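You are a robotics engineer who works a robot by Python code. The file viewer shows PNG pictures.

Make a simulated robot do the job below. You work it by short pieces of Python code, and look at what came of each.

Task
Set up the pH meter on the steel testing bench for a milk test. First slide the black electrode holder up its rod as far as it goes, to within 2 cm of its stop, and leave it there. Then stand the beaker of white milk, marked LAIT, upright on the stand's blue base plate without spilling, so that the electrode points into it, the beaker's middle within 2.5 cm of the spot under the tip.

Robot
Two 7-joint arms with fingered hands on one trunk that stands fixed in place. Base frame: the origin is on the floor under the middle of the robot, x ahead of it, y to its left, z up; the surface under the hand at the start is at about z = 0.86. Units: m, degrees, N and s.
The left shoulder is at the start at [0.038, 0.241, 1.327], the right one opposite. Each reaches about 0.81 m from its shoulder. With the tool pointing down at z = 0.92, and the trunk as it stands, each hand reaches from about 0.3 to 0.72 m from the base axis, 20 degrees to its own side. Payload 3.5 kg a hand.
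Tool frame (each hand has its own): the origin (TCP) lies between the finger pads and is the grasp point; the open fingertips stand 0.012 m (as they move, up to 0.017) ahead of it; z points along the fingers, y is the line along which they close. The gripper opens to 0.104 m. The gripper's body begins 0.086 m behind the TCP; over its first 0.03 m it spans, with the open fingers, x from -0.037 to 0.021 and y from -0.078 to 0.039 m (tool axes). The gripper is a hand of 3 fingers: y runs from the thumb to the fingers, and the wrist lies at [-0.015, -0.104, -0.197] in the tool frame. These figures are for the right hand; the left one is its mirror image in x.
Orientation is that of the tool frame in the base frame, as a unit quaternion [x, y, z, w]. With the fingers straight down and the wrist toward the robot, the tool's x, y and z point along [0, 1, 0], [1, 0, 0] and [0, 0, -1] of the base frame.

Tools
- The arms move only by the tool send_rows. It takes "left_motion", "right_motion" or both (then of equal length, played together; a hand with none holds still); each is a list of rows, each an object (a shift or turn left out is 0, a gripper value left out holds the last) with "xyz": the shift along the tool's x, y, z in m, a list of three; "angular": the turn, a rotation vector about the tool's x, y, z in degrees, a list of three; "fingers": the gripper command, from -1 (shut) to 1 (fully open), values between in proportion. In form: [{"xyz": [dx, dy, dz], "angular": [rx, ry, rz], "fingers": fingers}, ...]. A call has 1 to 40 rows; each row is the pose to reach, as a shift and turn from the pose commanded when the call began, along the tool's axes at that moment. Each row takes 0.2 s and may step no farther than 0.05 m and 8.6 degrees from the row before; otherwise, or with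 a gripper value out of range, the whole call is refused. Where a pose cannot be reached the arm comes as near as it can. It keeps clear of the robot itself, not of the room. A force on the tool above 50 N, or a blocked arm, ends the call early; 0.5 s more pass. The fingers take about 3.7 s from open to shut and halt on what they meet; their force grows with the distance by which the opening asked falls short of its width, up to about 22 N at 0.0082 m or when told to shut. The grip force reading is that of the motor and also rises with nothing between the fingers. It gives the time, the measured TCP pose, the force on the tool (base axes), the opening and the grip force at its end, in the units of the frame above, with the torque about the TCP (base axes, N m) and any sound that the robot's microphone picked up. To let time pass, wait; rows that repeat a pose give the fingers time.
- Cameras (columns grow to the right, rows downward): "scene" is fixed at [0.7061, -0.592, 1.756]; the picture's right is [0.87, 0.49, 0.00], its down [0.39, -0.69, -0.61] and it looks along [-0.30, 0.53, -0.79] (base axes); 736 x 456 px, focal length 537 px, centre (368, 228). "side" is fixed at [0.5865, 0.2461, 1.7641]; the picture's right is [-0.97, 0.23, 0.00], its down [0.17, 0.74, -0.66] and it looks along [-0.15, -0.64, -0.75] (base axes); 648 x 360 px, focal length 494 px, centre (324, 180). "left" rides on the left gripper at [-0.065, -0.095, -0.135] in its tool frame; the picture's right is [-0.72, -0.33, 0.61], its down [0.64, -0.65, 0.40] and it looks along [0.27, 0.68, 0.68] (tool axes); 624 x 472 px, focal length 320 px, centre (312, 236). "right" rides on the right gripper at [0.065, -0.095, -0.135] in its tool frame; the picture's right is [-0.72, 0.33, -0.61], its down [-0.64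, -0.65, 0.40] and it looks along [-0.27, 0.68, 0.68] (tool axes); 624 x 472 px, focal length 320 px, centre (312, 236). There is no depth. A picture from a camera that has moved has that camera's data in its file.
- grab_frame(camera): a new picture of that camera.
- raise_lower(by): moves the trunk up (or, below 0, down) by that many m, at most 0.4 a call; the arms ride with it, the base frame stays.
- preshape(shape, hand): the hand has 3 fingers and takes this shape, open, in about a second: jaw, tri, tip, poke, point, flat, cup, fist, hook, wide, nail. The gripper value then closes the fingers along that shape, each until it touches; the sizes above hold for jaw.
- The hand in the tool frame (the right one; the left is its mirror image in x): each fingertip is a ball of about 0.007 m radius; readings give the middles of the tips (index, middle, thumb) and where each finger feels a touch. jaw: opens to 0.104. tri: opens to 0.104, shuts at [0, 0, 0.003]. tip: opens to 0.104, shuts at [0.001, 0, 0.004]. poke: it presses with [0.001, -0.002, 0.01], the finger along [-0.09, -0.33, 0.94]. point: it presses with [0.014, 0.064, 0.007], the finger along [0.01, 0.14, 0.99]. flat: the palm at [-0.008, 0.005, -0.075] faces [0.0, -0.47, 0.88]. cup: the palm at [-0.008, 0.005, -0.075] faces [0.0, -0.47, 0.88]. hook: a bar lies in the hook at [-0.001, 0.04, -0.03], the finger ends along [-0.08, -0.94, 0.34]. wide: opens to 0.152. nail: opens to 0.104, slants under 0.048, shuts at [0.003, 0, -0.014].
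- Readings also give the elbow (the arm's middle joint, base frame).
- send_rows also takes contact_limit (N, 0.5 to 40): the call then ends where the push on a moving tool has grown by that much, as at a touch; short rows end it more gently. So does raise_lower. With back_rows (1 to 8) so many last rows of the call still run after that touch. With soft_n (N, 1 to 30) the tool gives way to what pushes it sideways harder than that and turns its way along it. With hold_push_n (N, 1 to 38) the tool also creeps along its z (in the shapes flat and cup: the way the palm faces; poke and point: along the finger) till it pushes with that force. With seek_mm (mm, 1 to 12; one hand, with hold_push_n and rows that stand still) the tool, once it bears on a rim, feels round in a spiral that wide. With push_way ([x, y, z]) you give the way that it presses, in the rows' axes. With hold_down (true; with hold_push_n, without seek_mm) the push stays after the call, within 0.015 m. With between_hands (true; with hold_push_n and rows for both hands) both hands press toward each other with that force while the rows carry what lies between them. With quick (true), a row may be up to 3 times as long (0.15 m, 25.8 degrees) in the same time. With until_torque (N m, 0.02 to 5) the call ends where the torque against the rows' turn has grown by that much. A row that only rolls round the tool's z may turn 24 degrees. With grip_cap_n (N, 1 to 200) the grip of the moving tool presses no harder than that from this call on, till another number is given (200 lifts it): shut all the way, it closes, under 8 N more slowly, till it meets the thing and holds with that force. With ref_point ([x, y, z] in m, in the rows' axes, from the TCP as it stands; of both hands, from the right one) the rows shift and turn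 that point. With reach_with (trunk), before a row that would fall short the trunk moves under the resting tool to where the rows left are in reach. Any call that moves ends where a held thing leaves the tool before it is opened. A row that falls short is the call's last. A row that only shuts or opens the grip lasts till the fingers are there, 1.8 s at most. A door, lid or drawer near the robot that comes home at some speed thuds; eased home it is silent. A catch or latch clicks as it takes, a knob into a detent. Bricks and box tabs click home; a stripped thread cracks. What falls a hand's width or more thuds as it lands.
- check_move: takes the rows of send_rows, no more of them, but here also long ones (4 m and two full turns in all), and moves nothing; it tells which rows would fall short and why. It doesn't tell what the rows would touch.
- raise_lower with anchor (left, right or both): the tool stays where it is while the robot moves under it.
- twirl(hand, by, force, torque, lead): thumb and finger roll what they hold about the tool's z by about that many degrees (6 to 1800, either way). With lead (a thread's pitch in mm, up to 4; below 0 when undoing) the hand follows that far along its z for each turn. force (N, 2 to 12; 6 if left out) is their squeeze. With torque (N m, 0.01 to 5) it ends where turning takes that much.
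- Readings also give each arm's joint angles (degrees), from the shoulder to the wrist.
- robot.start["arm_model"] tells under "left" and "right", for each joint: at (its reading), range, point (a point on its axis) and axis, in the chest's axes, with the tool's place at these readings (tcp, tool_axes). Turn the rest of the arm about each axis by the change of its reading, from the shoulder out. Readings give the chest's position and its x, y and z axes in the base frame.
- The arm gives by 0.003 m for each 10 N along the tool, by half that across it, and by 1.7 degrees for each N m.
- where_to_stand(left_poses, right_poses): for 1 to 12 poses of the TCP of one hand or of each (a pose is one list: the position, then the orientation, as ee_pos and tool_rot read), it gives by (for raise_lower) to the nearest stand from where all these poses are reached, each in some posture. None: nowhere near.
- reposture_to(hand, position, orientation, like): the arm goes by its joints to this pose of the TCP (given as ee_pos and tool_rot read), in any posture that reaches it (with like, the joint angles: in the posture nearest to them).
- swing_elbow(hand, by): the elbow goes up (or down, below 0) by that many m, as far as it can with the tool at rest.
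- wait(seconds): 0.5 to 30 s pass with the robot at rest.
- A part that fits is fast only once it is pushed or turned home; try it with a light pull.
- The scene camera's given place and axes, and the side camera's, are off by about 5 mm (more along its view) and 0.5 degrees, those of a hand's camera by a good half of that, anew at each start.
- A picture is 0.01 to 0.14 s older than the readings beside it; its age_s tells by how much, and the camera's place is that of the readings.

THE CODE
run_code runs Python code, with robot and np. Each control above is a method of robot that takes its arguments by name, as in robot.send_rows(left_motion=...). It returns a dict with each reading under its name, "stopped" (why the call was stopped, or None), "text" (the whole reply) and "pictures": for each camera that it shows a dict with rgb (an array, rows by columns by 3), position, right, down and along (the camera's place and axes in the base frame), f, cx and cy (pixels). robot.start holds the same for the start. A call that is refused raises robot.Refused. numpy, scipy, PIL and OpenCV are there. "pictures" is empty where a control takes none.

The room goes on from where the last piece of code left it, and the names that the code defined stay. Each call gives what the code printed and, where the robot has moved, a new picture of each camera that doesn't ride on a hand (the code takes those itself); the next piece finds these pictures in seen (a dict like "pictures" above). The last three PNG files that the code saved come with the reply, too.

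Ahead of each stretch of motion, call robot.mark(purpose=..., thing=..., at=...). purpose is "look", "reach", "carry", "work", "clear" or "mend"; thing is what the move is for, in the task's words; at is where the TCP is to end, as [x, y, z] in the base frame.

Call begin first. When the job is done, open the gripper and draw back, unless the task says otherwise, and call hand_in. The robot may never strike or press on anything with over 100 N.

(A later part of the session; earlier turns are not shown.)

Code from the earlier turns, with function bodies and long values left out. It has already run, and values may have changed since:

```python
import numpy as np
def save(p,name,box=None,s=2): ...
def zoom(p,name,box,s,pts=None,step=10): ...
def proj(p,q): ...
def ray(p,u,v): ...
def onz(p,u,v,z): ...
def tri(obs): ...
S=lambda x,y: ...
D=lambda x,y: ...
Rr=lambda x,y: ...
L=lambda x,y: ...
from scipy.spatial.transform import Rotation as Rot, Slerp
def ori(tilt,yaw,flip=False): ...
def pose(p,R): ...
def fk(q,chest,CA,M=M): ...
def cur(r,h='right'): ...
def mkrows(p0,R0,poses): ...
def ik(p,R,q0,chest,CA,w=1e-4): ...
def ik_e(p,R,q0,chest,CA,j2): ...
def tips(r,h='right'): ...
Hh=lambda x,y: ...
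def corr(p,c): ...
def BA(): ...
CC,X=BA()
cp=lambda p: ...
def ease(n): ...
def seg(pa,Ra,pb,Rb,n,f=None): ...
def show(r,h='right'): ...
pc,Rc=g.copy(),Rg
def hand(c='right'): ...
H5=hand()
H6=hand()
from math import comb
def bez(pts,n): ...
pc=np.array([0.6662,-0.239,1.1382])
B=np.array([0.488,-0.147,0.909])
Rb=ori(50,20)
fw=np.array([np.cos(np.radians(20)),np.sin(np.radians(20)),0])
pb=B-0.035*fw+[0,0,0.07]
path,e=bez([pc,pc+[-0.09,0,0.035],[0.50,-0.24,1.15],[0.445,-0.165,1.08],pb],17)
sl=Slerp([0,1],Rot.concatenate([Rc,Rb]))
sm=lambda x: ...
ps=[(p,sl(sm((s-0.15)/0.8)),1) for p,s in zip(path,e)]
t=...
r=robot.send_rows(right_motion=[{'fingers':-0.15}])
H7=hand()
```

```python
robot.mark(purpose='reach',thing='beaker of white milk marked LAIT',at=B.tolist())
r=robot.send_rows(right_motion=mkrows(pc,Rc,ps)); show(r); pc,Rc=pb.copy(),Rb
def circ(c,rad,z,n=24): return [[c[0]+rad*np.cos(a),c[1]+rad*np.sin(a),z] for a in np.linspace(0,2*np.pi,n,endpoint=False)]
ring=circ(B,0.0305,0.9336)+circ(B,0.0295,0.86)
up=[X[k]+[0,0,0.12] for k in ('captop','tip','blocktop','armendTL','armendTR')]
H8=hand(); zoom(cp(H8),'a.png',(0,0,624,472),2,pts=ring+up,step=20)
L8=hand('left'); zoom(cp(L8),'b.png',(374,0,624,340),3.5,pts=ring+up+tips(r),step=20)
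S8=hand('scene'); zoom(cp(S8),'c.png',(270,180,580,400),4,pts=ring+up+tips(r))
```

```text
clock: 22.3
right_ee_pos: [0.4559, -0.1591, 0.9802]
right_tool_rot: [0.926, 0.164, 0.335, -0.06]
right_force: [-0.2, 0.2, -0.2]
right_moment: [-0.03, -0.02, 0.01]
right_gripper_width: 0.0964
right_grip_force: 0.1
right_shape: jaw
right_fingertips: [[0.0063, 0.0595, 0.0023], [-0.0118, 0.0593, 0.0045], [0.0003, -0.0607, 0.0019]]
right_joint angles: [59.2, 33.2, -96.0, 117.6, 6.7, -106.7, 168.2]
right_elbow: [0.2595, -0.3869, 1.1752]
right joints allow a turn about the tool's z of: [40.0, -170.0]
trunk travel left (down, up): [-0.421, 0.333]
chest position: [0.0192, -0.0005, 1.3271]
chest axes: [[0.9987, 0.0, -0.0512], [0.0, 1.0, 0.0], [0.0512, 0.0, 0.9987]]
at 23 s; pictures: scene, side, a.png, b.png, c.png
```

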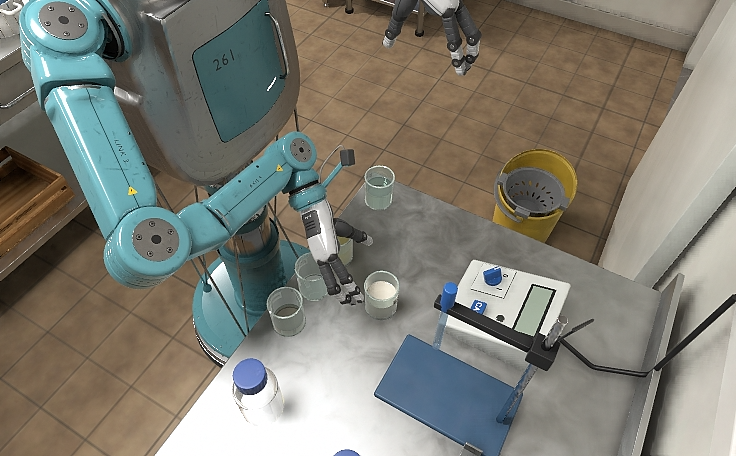

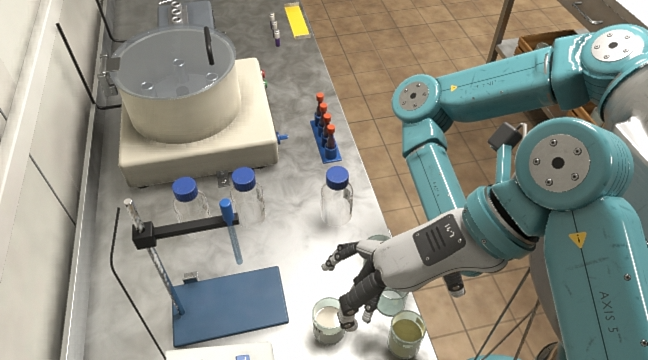

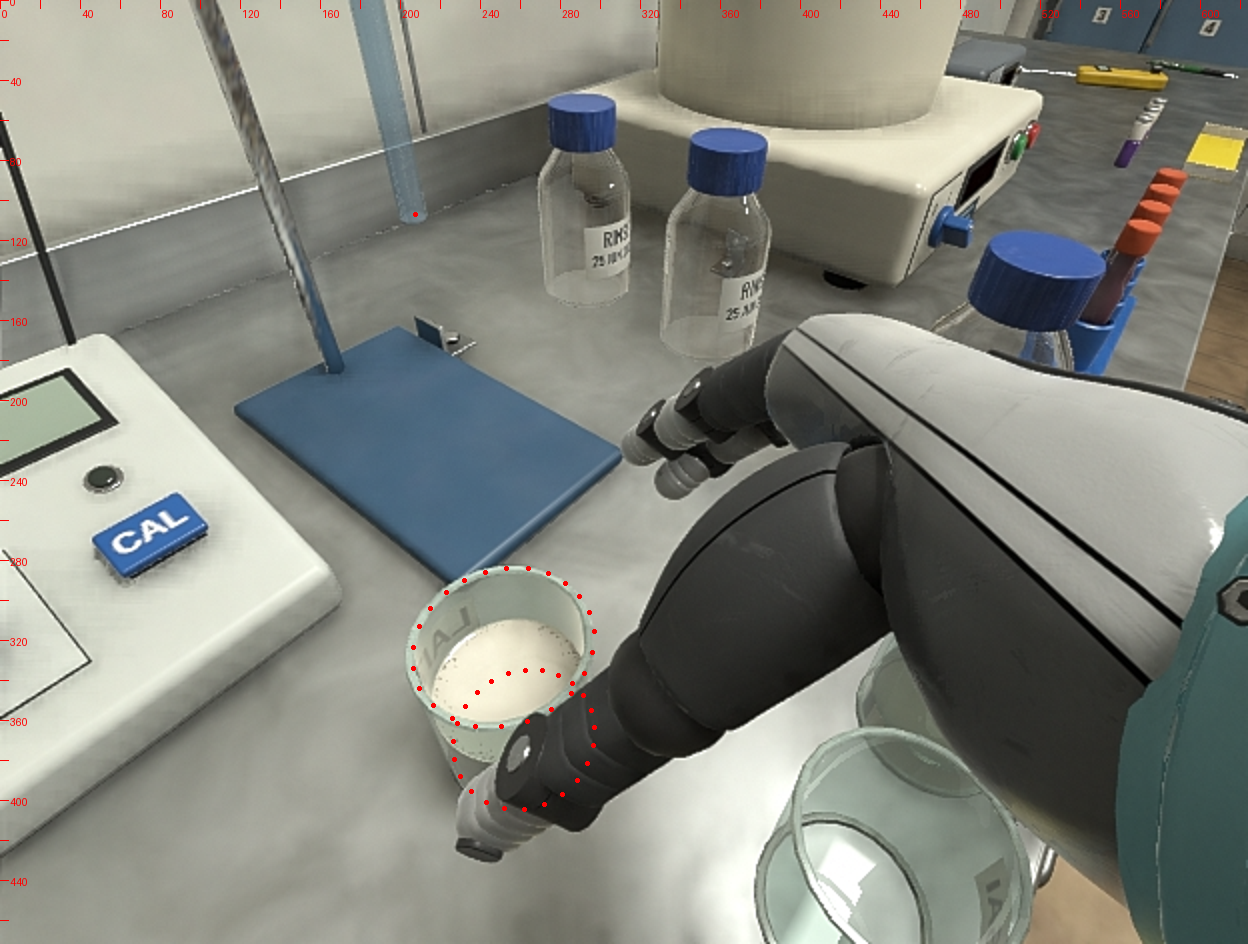

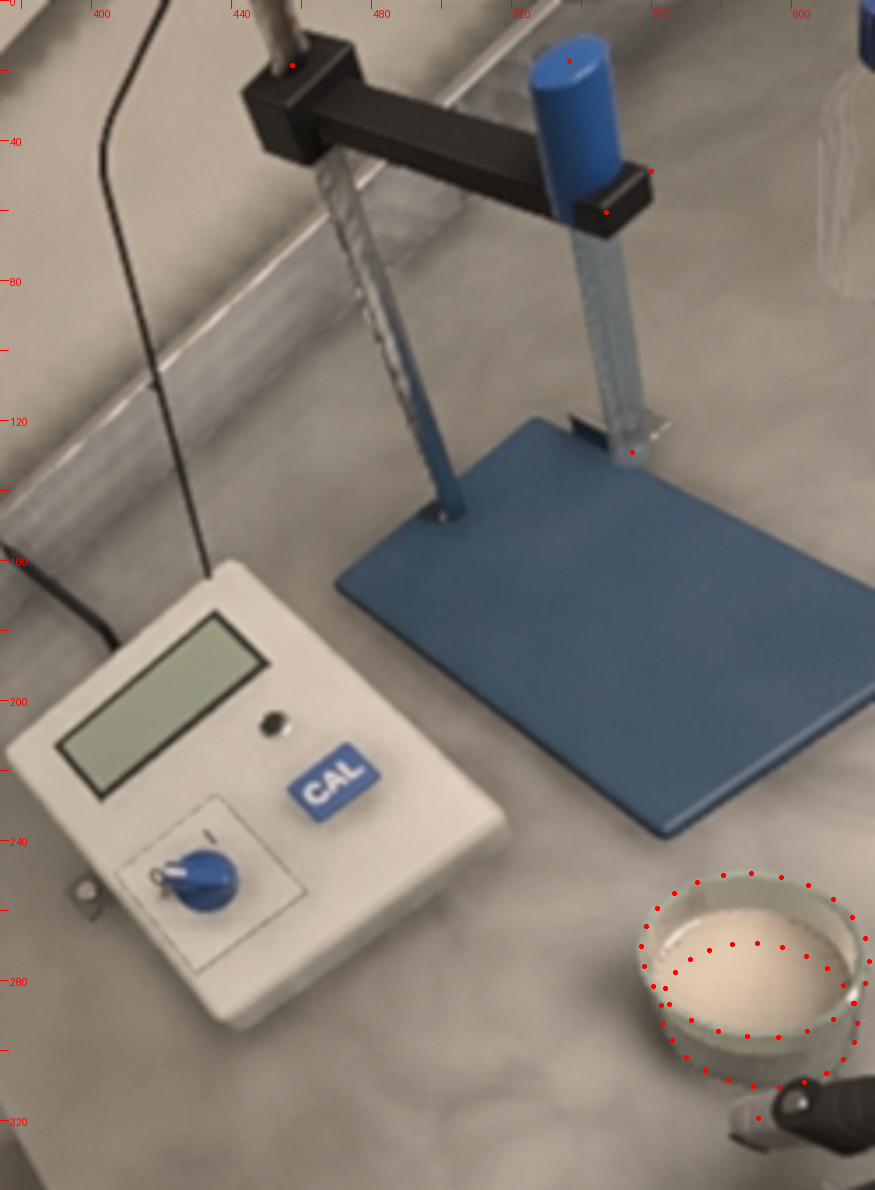

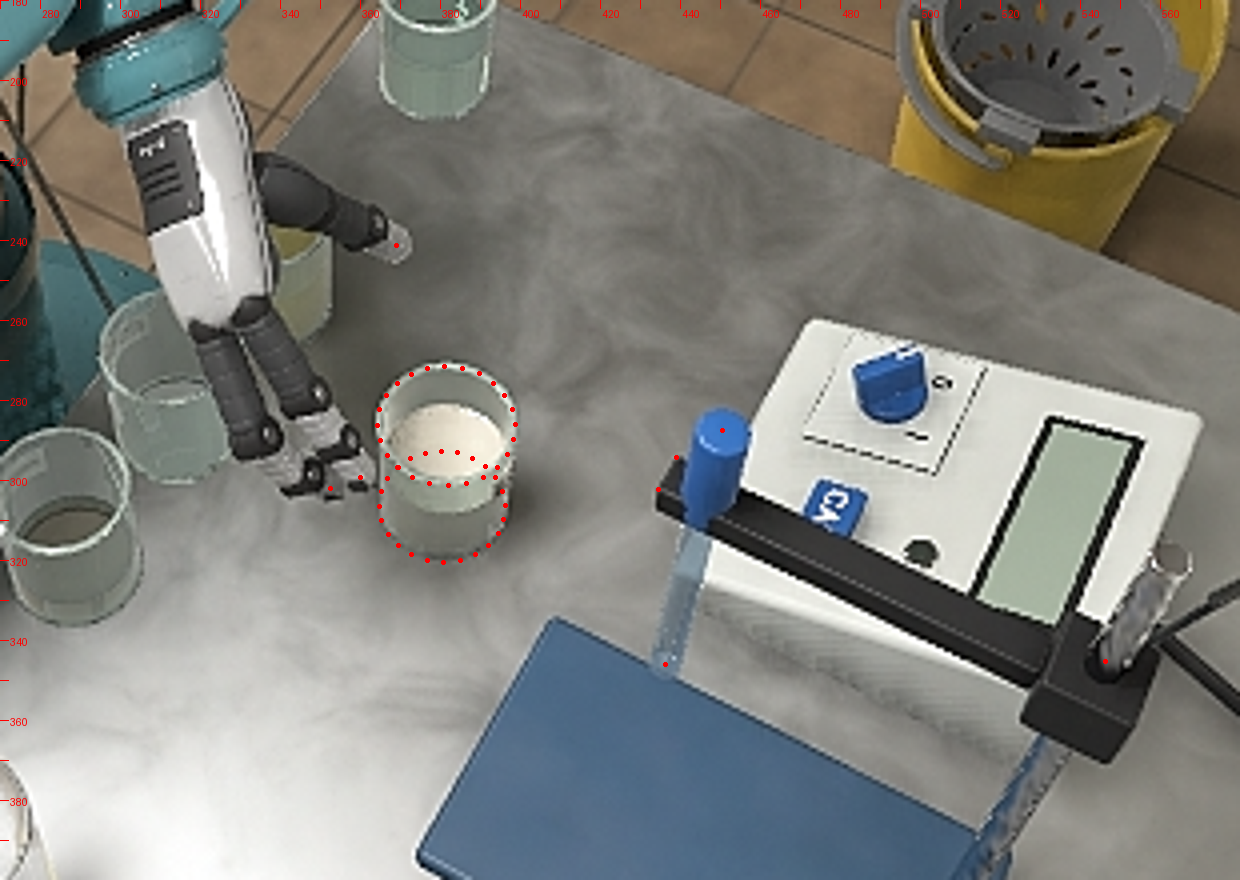

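```python
B=np.array([0.489,-0.1465,0.910])
ps=seg(pc,Rc,B,Rb,8)
ps=[(p,R,1 if i<4 else 0.7) for i,(p,R,_) in enumerate(ps)]
t=robot.check_move(right_motion=mkrows(pc,Rc,ps))['text']; print(t)
assert 'fall short' not in t
r=robot.send_rows(right_motion=mkrows(pc,Rc,ps)); show(r); pc=B.copy()
H9=hand(); zoom(cp(H9),'b.png',(0,0,624,472),2,pts=ring+up,step=20)
assert r['stopped'] is None and not r.get('right_touch') and np.linalg.norm(np.array(r['right_ee_pos'])-B)<0.004
r=robot.send_rows(right_motion=[{'fingers':-1}],grip_cap_n=14); show(r); rG=r
H10=hand(); zoom(cp(H10),'a.png',(0,0,624,472),2,pts=ring+up,step=20)
S9=hand('scene'); zoom(cp(S9),'c.png',(290,210,450,340),7,pts=ring+tips(r))
```

```text
every row is in reach
right fingertips at the last pose, as now bent (base frame): [[0.515, -0.2, 0.912], [0.504, -0.204, 0.9], [0.47, -0.09, 0.908]]
clock: 27.2
right_ee_pos: [0.4895, -0.1454, 0.91]
right_tool_rot: [0.926, 0.163, 0.336, -0.061]
right_force: [0.6, 0.4, -0.1]
right_moment: [-0.02, 0.02, 0.0]
right_gripper_width: 0.0875
right_grip_force: 0.0
right_shape: jaw
right_fingertips: [[0.0054, 0.0505, 0.0036], [-0.0109, 0.0516, 0.0042], [-0.0004, -0.0527, 0.0034]]
right_joint angles: [39.7, 26.1, -77.7, 99.1, -9.7, -93.9, 154.8]
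right_elbow: [0.2133, -0.348, 1.1011]
right joints allow a turn about the tool's z of: [90.0, -200.0]
trunk travel left (down, up): [-0.421, 0.333]
chest position: [0.0191, -0.0005, 1.3264]
chest axes: [[0.9987, 0.0, -0.0514], [0.0, 1.0, 0.0], [0.0514, 0.0, 0.9987]]
clock: 29.2
right_ee_pos: [0.4893, -0.1457, 0.91]
right_tool_rot: [0.926, 0.163, 0.336, -0.06]
right_force: [0.3, -0.3, -0.1]
right_mean force: [0.03, -0.02, 0.01]
right_moment: [-0.05, 0.0, 0.01]
right_gripper_width: 0.0528
right_grip_force: 13.7
right_shape: jaw
right_fingertips: [[0.0058, 0.0318, 0.0039], [-0.0108, 0.0337, 0.0039], [-0.0001, -0.0348, 0.0021]]
right_touch: [[0.0053, 0.0283, 0.0037], [-0.0102, 0.0297, 0.0059], [-0.0011, -0.031, 0.0007]]
right_joint angles: [39.7, 26.1, -77.8, 99.1, -9.7, -94.0, 154.9]
right_elbow: [0.2133, -0.348, 1.1011]
right joints allow a turn about the tool's z of: [90.0, -200.0]
trunk travel left (down, up): [-0.421, 0.333]
chest position: [0.0191, -0.0005, 1.3264]
chest axes: [[0.9987, 0.0, -0.0513], [0.0, 1.0, 0.0], [0.0513, 0.0, 0.9987]]
at 29 s; pictures: scene, side, b.png, a.png, c.png
```

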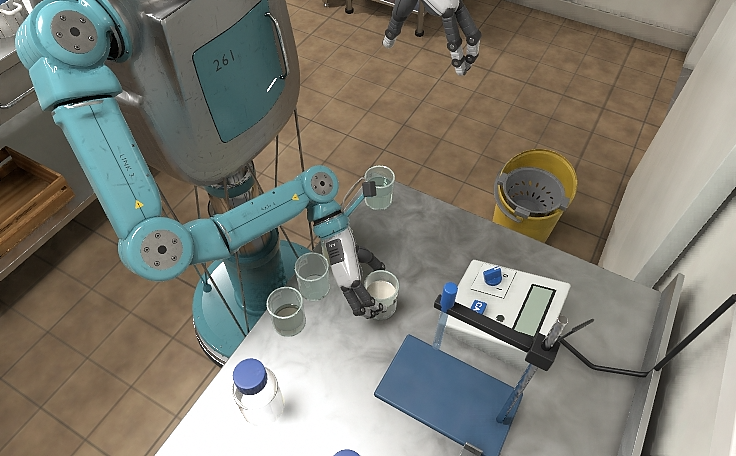

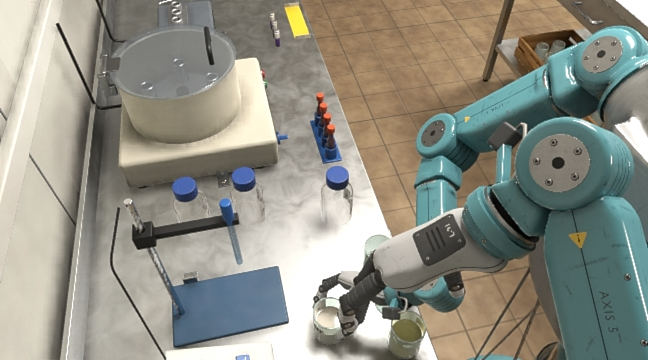

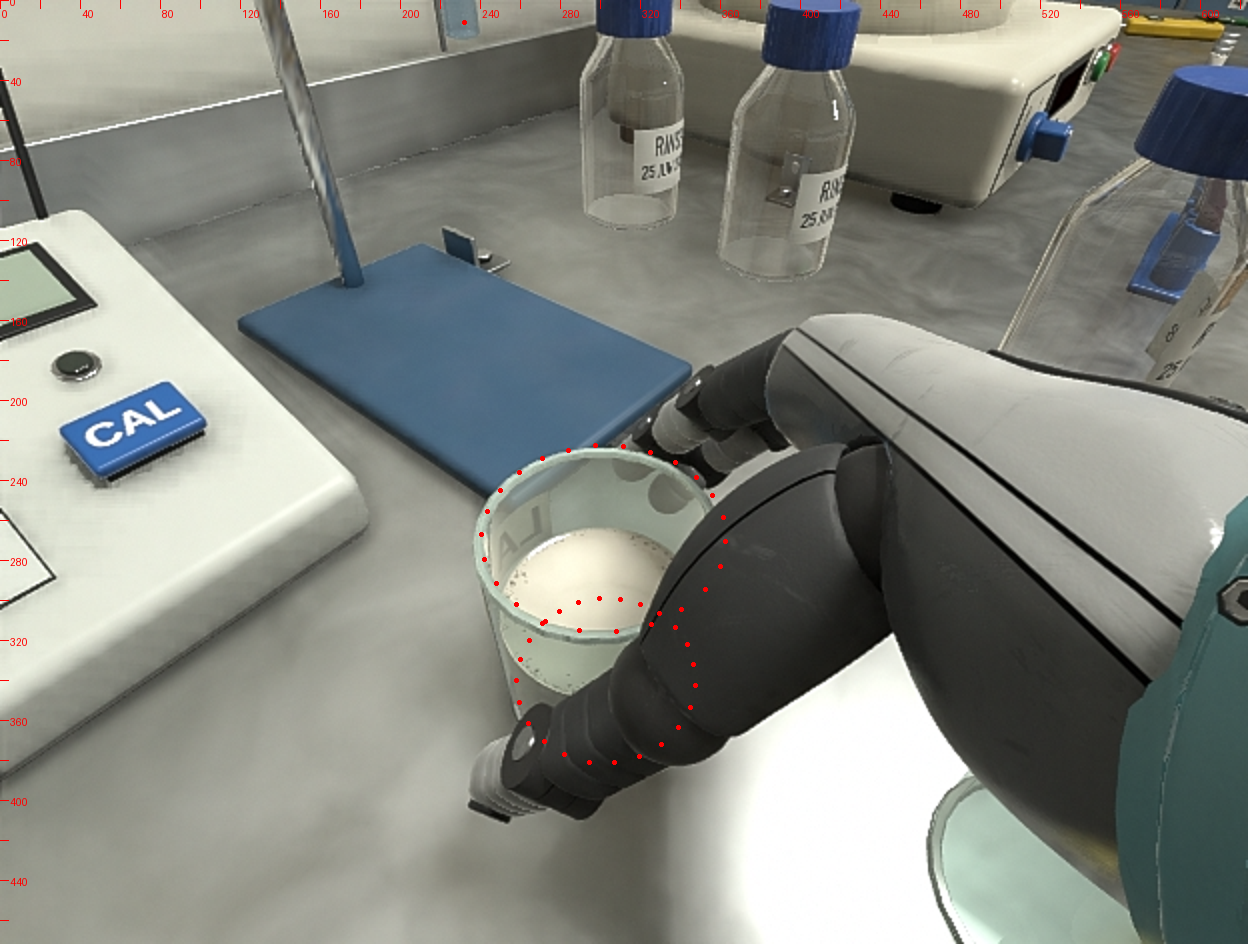

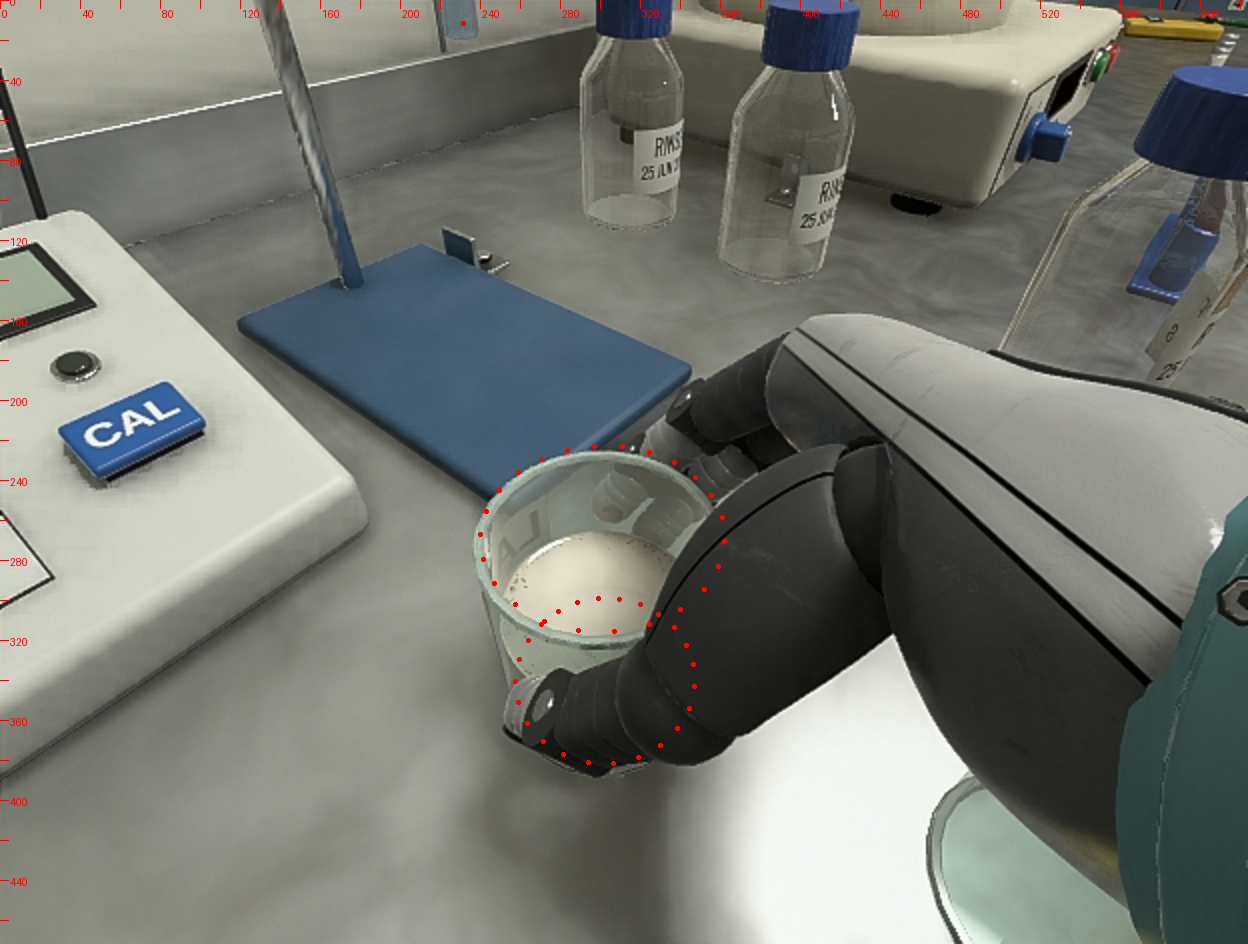

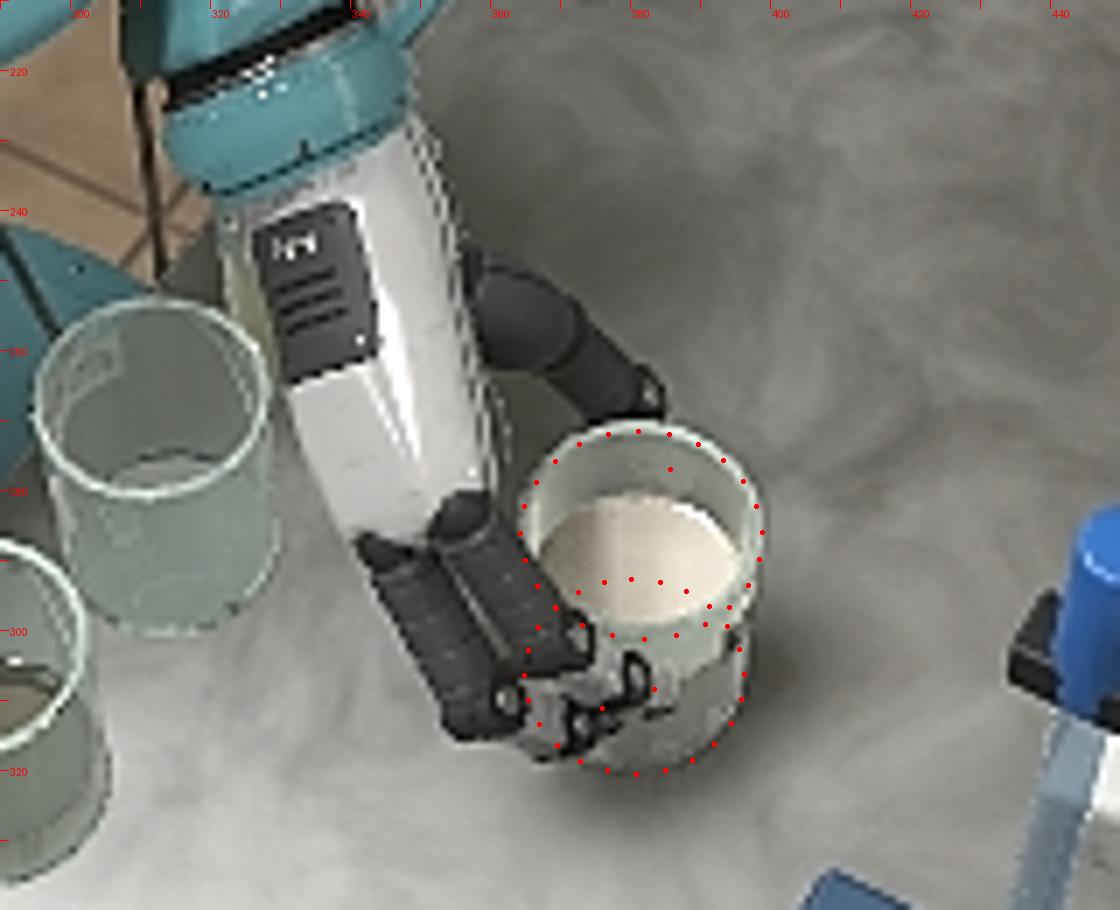

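```python
T=np.array([0.6285,-0.2398,0.921])
robot.mark(purpose='carry',thing='beaker of white milk marked LAIT',at=T.tolist())
pl=B+[0.003,-0.003,0.03]
r=robot.send_rows(right_motion=mkrows(pc,Rc,seg(pc,Rc,pl,Rc,5))); show(r); pc=pl.copy()
pm=np.array(r['right_ee_pos']); d=pm-np.array(rG['right_ee_pos'])
ring2=[np.array(q)+d for q in ring]
H11=hand(); zoom(cp(H11),'a.png',(0,0,624,472),2,pts=ring2+up,step=20)
S10=hand('scene'); zoom(cp(S10),'c.png',(290,210,450,340),7,pts=ring2)
```

```text
clock: 30.7
right_ee_pos: [0.493, -0.1505, 0.9396]
right_tool_rot: [0.926, 0.163, 0.336, -0.061]
right_force: [-0.6, 0.3, -1.8]
right_moment: [0.01, -0.02, -0.04]
right_gripper_width: 0.0519
right_grip_force: 13.7
right_shape: jaw
right_fingertips: [[0.0058, 0.0318, 0.0039], [-0.0122, 0.0336, 0.0037], [-0.0004, -0.0352, 0.003]]
right_touch: [[0.0056, 0.0268, 0.0036], [-0.0104, 0.0291, 0.0053], [-0.0015, -0.0311, 0.0011]]
right_joint angles: [38.5, 27.0, -72.3, 103.9, -10.0, -96.7, 149.3]
right_elbow: [0.2098, -0.3557, 1.1024]
right joints allow a turn about the tool's z of: [100.0, -190.0]
trunk travel left (down, up): [-0.421, 0.333]
chest position: [0.0191, -0.0005, 1.3269]
chest axes: [[0.9987, 0.0, -0.0512], [0.0, 1.0, 0.0], [0.0512, 0.0, 0.9987]]
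at 31 s; pictures: scene, side, a.png, c.png
```

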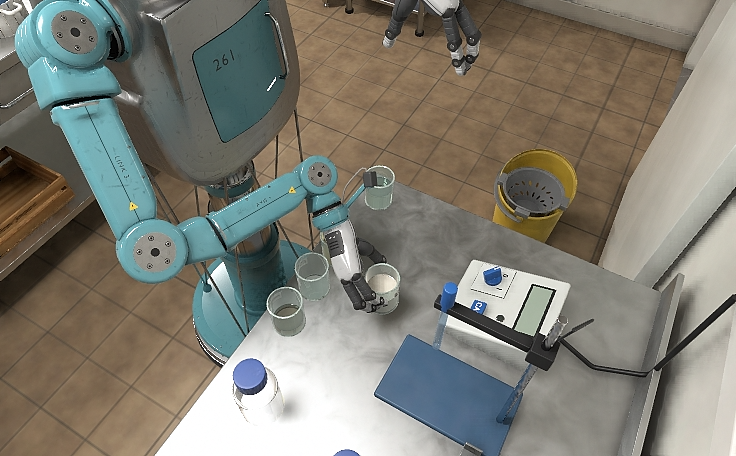

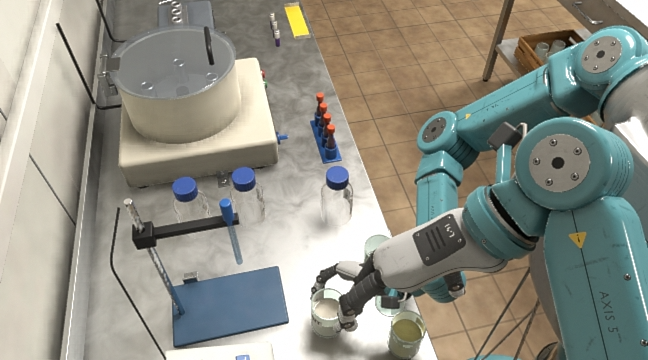

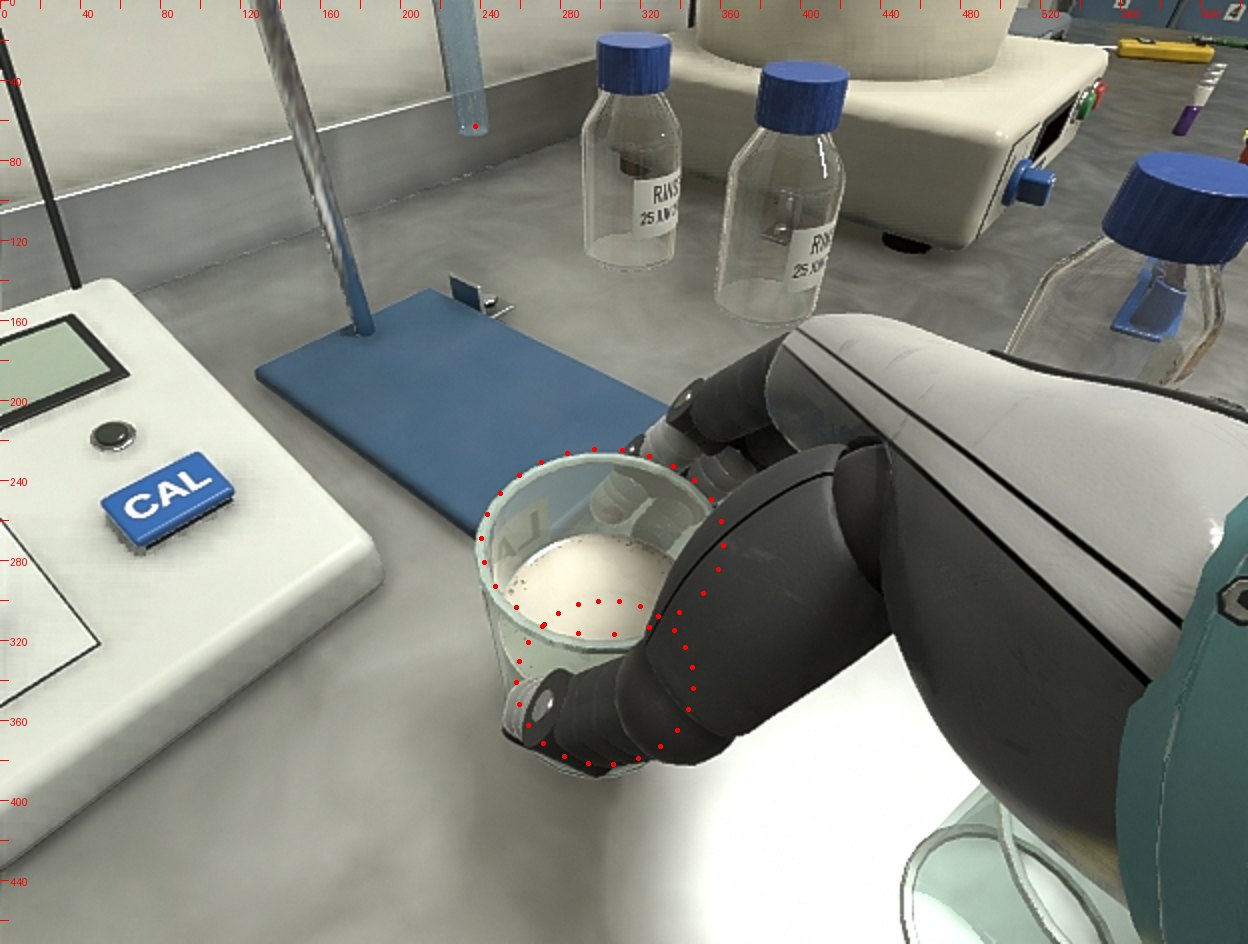

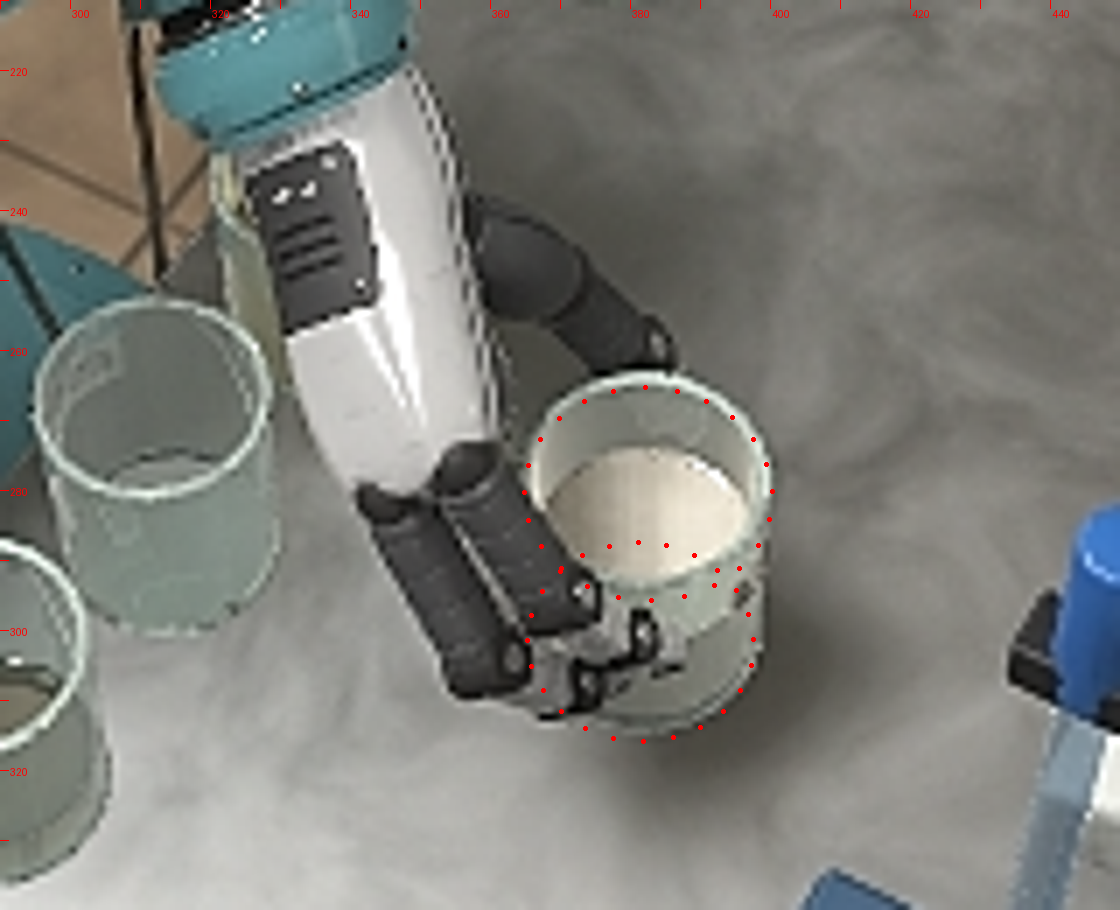

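```python
Ta=np.array([0.6288,-0.2402,0.931])
path,e=bez([pc,[0.535,-0.215,0.943],[0.60,-0.24,0.943],Ta],15)
ps=[(p,Rc) for p in path]
t=robot.check_move(right_motion=mkrows(pc,Rc,ps))['text']; print(t)
assert 'fall short' not in t
r=robot.send_rows(right_motion=mkrows(pc,Rc,ps)); show(r); pc=Ta.copy()
E=X['tip']; ringT=circ(E,0.0305,0.9336+0.021)+circ(E,0.0295,0.881)
H12=hand(); zoom(cp(H12),'a.png',(0,0,624,472),2,pts=ringT+up,step=20)
zoom(cp(hand('left')),'b.png',(424,0,624,260),4,pts=ringT+up,step=20)
zoom(cp(hand('side')),'c.png',(150,190,330,350),6,pts=ringT+up)
```

```text
every row is in reach
right fingertips at the last pose, as now bent (base frame): [[0.647, -0.268, 0.932], [0.634, -0.273, 0.92], [0.618, -0.206, 0.929]]
clock: 34.0
right_ee_pos: [0.6289, -0.2401, 0.9311]
right_tool_rot: [0.926, 0.164, 0.334, -0.061]
right_force: [-0.1, -0.2, -2.1]
right_moment: [0.0, 0.01, 0.0]
right_gripper_width: 0.0519
right_grip_force: 13.9
right_shape: jaw
right_fingertips: [[0.0058, 0.0318, 0.0039], [-0.0122, 0.0336, 0.0037], [-0.0004, -0.0352, 0.003]]
right_touch: [[0.0056, 0.0262, 0.0023], [-0.0103, 0.0282, 0.0045], [-0.0013, -0.0308, 0.0013]]
right_joint angles: [48.9, 27.2, -66.9, 74.1, -0.1, -69.2, 141.3]
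right_elbow: [0.249, -0.356, 1.1385]
right joints allow a turn about the tool's z of: [110.0, -100.0]
trunk travel left (down, up): [-0.421, 0.333]
chest position: [0.018, -0.0004, 1.3267]
chest axes: [[0.9987, 0.0, -0.0511], [0.0, 1.0, 0.0001], [0.0511, -0.0001, 0.9987]]
at 34 s; pictures: scene, side, a.png, b.png, c.png
```

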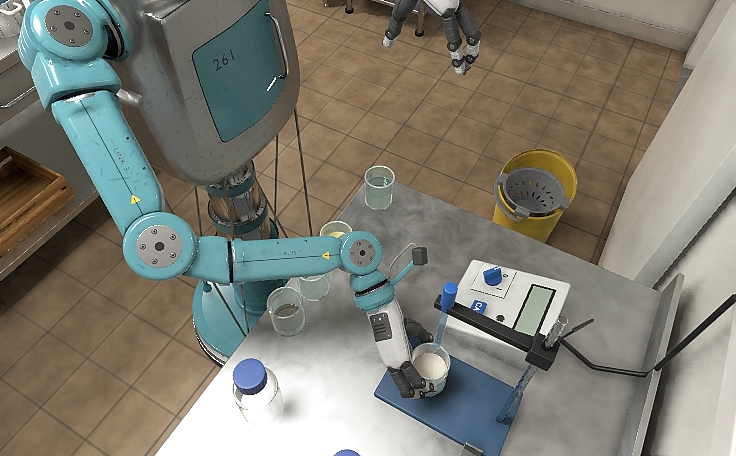

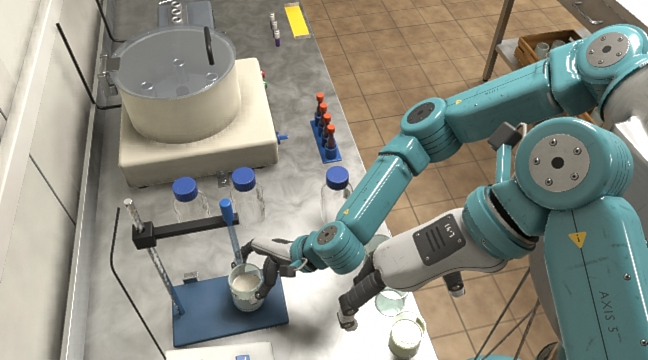

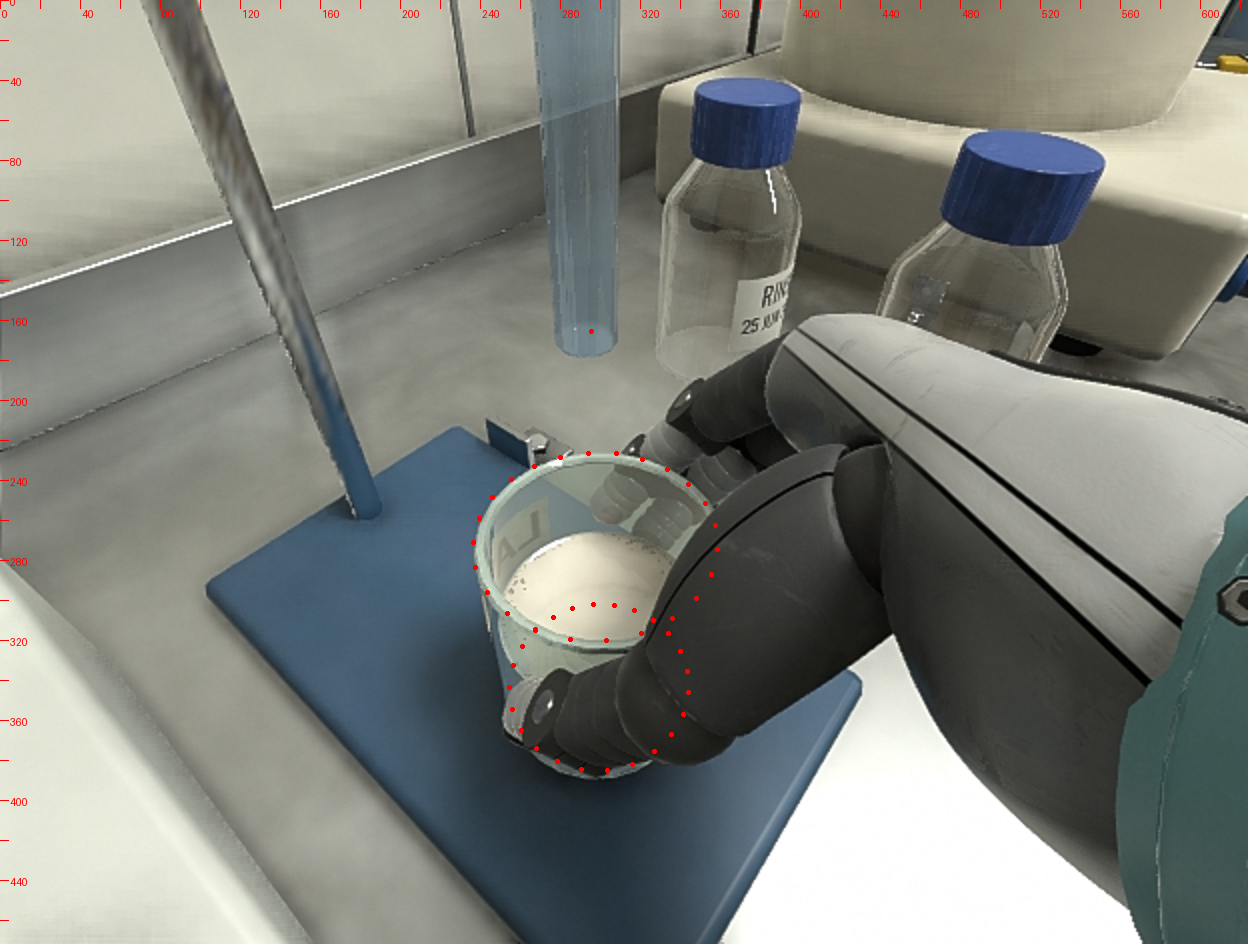

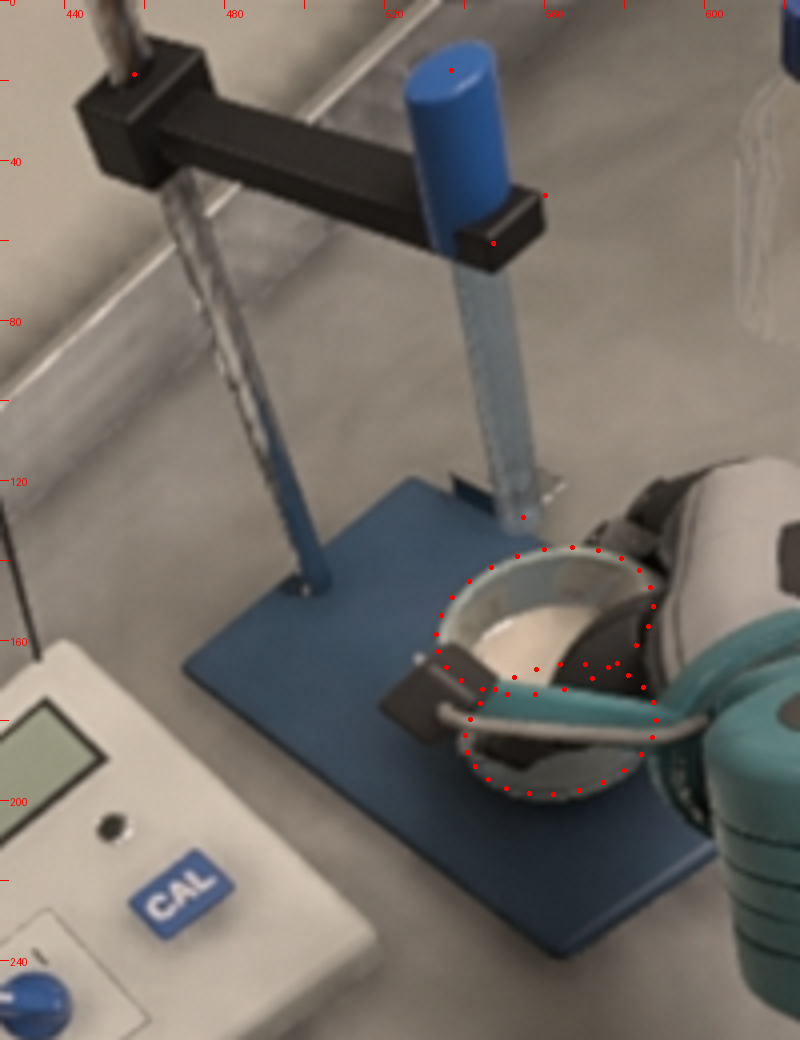

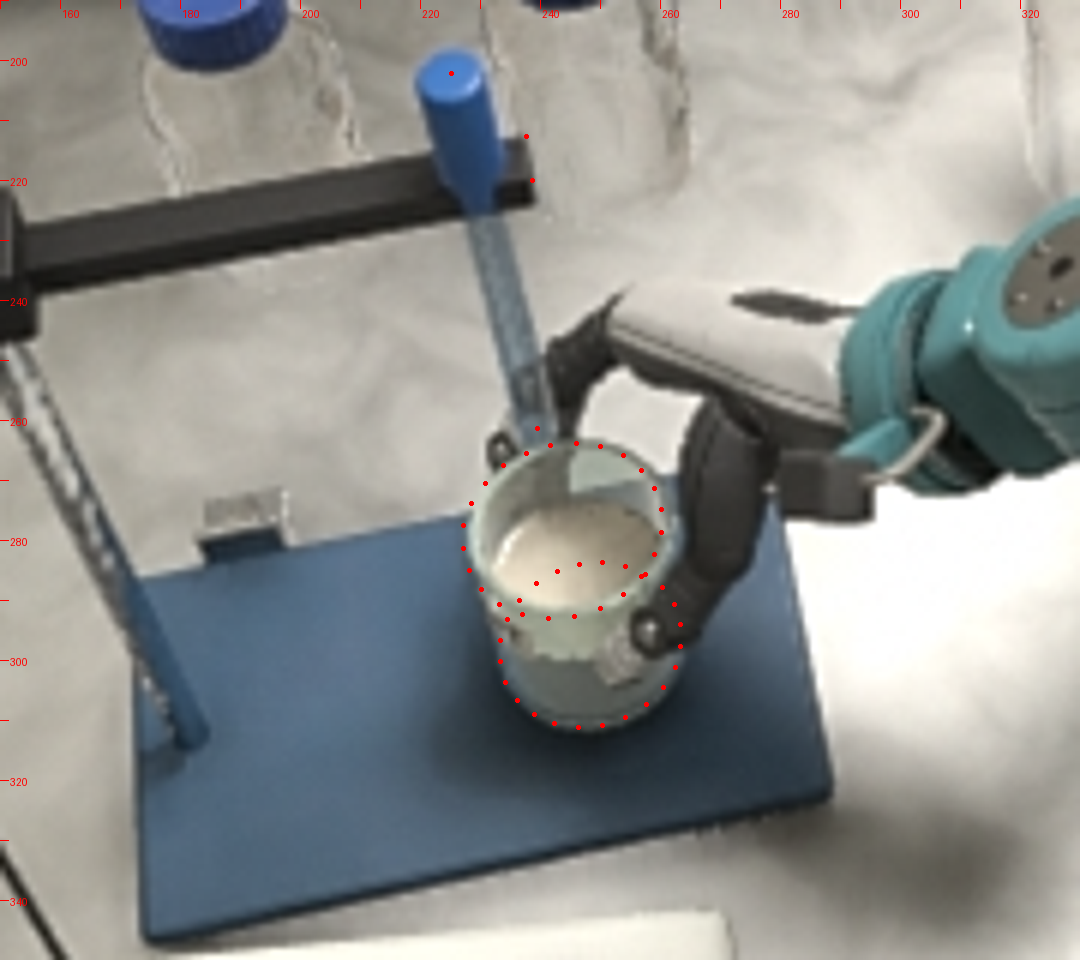

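```python
dz=[0.002,0.0045,0.0065,0.008,0.009,0.010,0.011,0.012,0.013,0.014,0.015,0.016,0.017]
ps=[(pc+[min(0.001,z/5),0,-z],Rc) for z in dz]
r=robot.send_rows(right_motion=mkrows(pc,Rc,ps),contact_limit=3); show(r)
H13=hand(); zoom(cp(H13),'a.png',(0,0,624,472),2,step=20)
```

```text
clock: 35.9
right_ee_pos: [0.6304, -0.2385, 0.9224]
right_tool_rot: [0.925, 0.165, 0.336, -0.061]
right_force: [-0.6, -0.6, 0.5]
right_moment: [-0.03, 0.0, -0.03]
right_gripper_width: 0.0519
right_grip_force: 13.7
right_shape: jaw
right_fingertips: [[0.0058, 0.0318, 0.0039], [-0.0122, 0.0336, 0.0037], [-0.0004, -0.0352, 0.003]]
right_touch: [[0.0051, 0.0267, 0.0028], [-0.0096, 0.0289, 0.0052], [-0.0011, -0.0316, 0.0003]]
right_joint angles: [48.5, 26.3, -66.9, 72.0, -1.0, -67.9, 141.7]
right_elbow: [0.2461, -0.347, 1.1363]
right joints allow a turn about the tool's z of: [100.0, -100.0]
trunk travel left (down, up): [-0.422, 0.332]
chest position: [0.0177, -0.0002, 1.3267]
chest axes: [[0.9987, 0.0, -0.0508], [0.0, 1.0, 0.0], [0.0508, 0.0, 0.9987]]
stopped in row 7 (right hand): the force on the tool changed by as much as was asked; the commanded pose now lies on the row's line, as far along as the tool got
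at 36 s; pictures: scene, side, a.png
```

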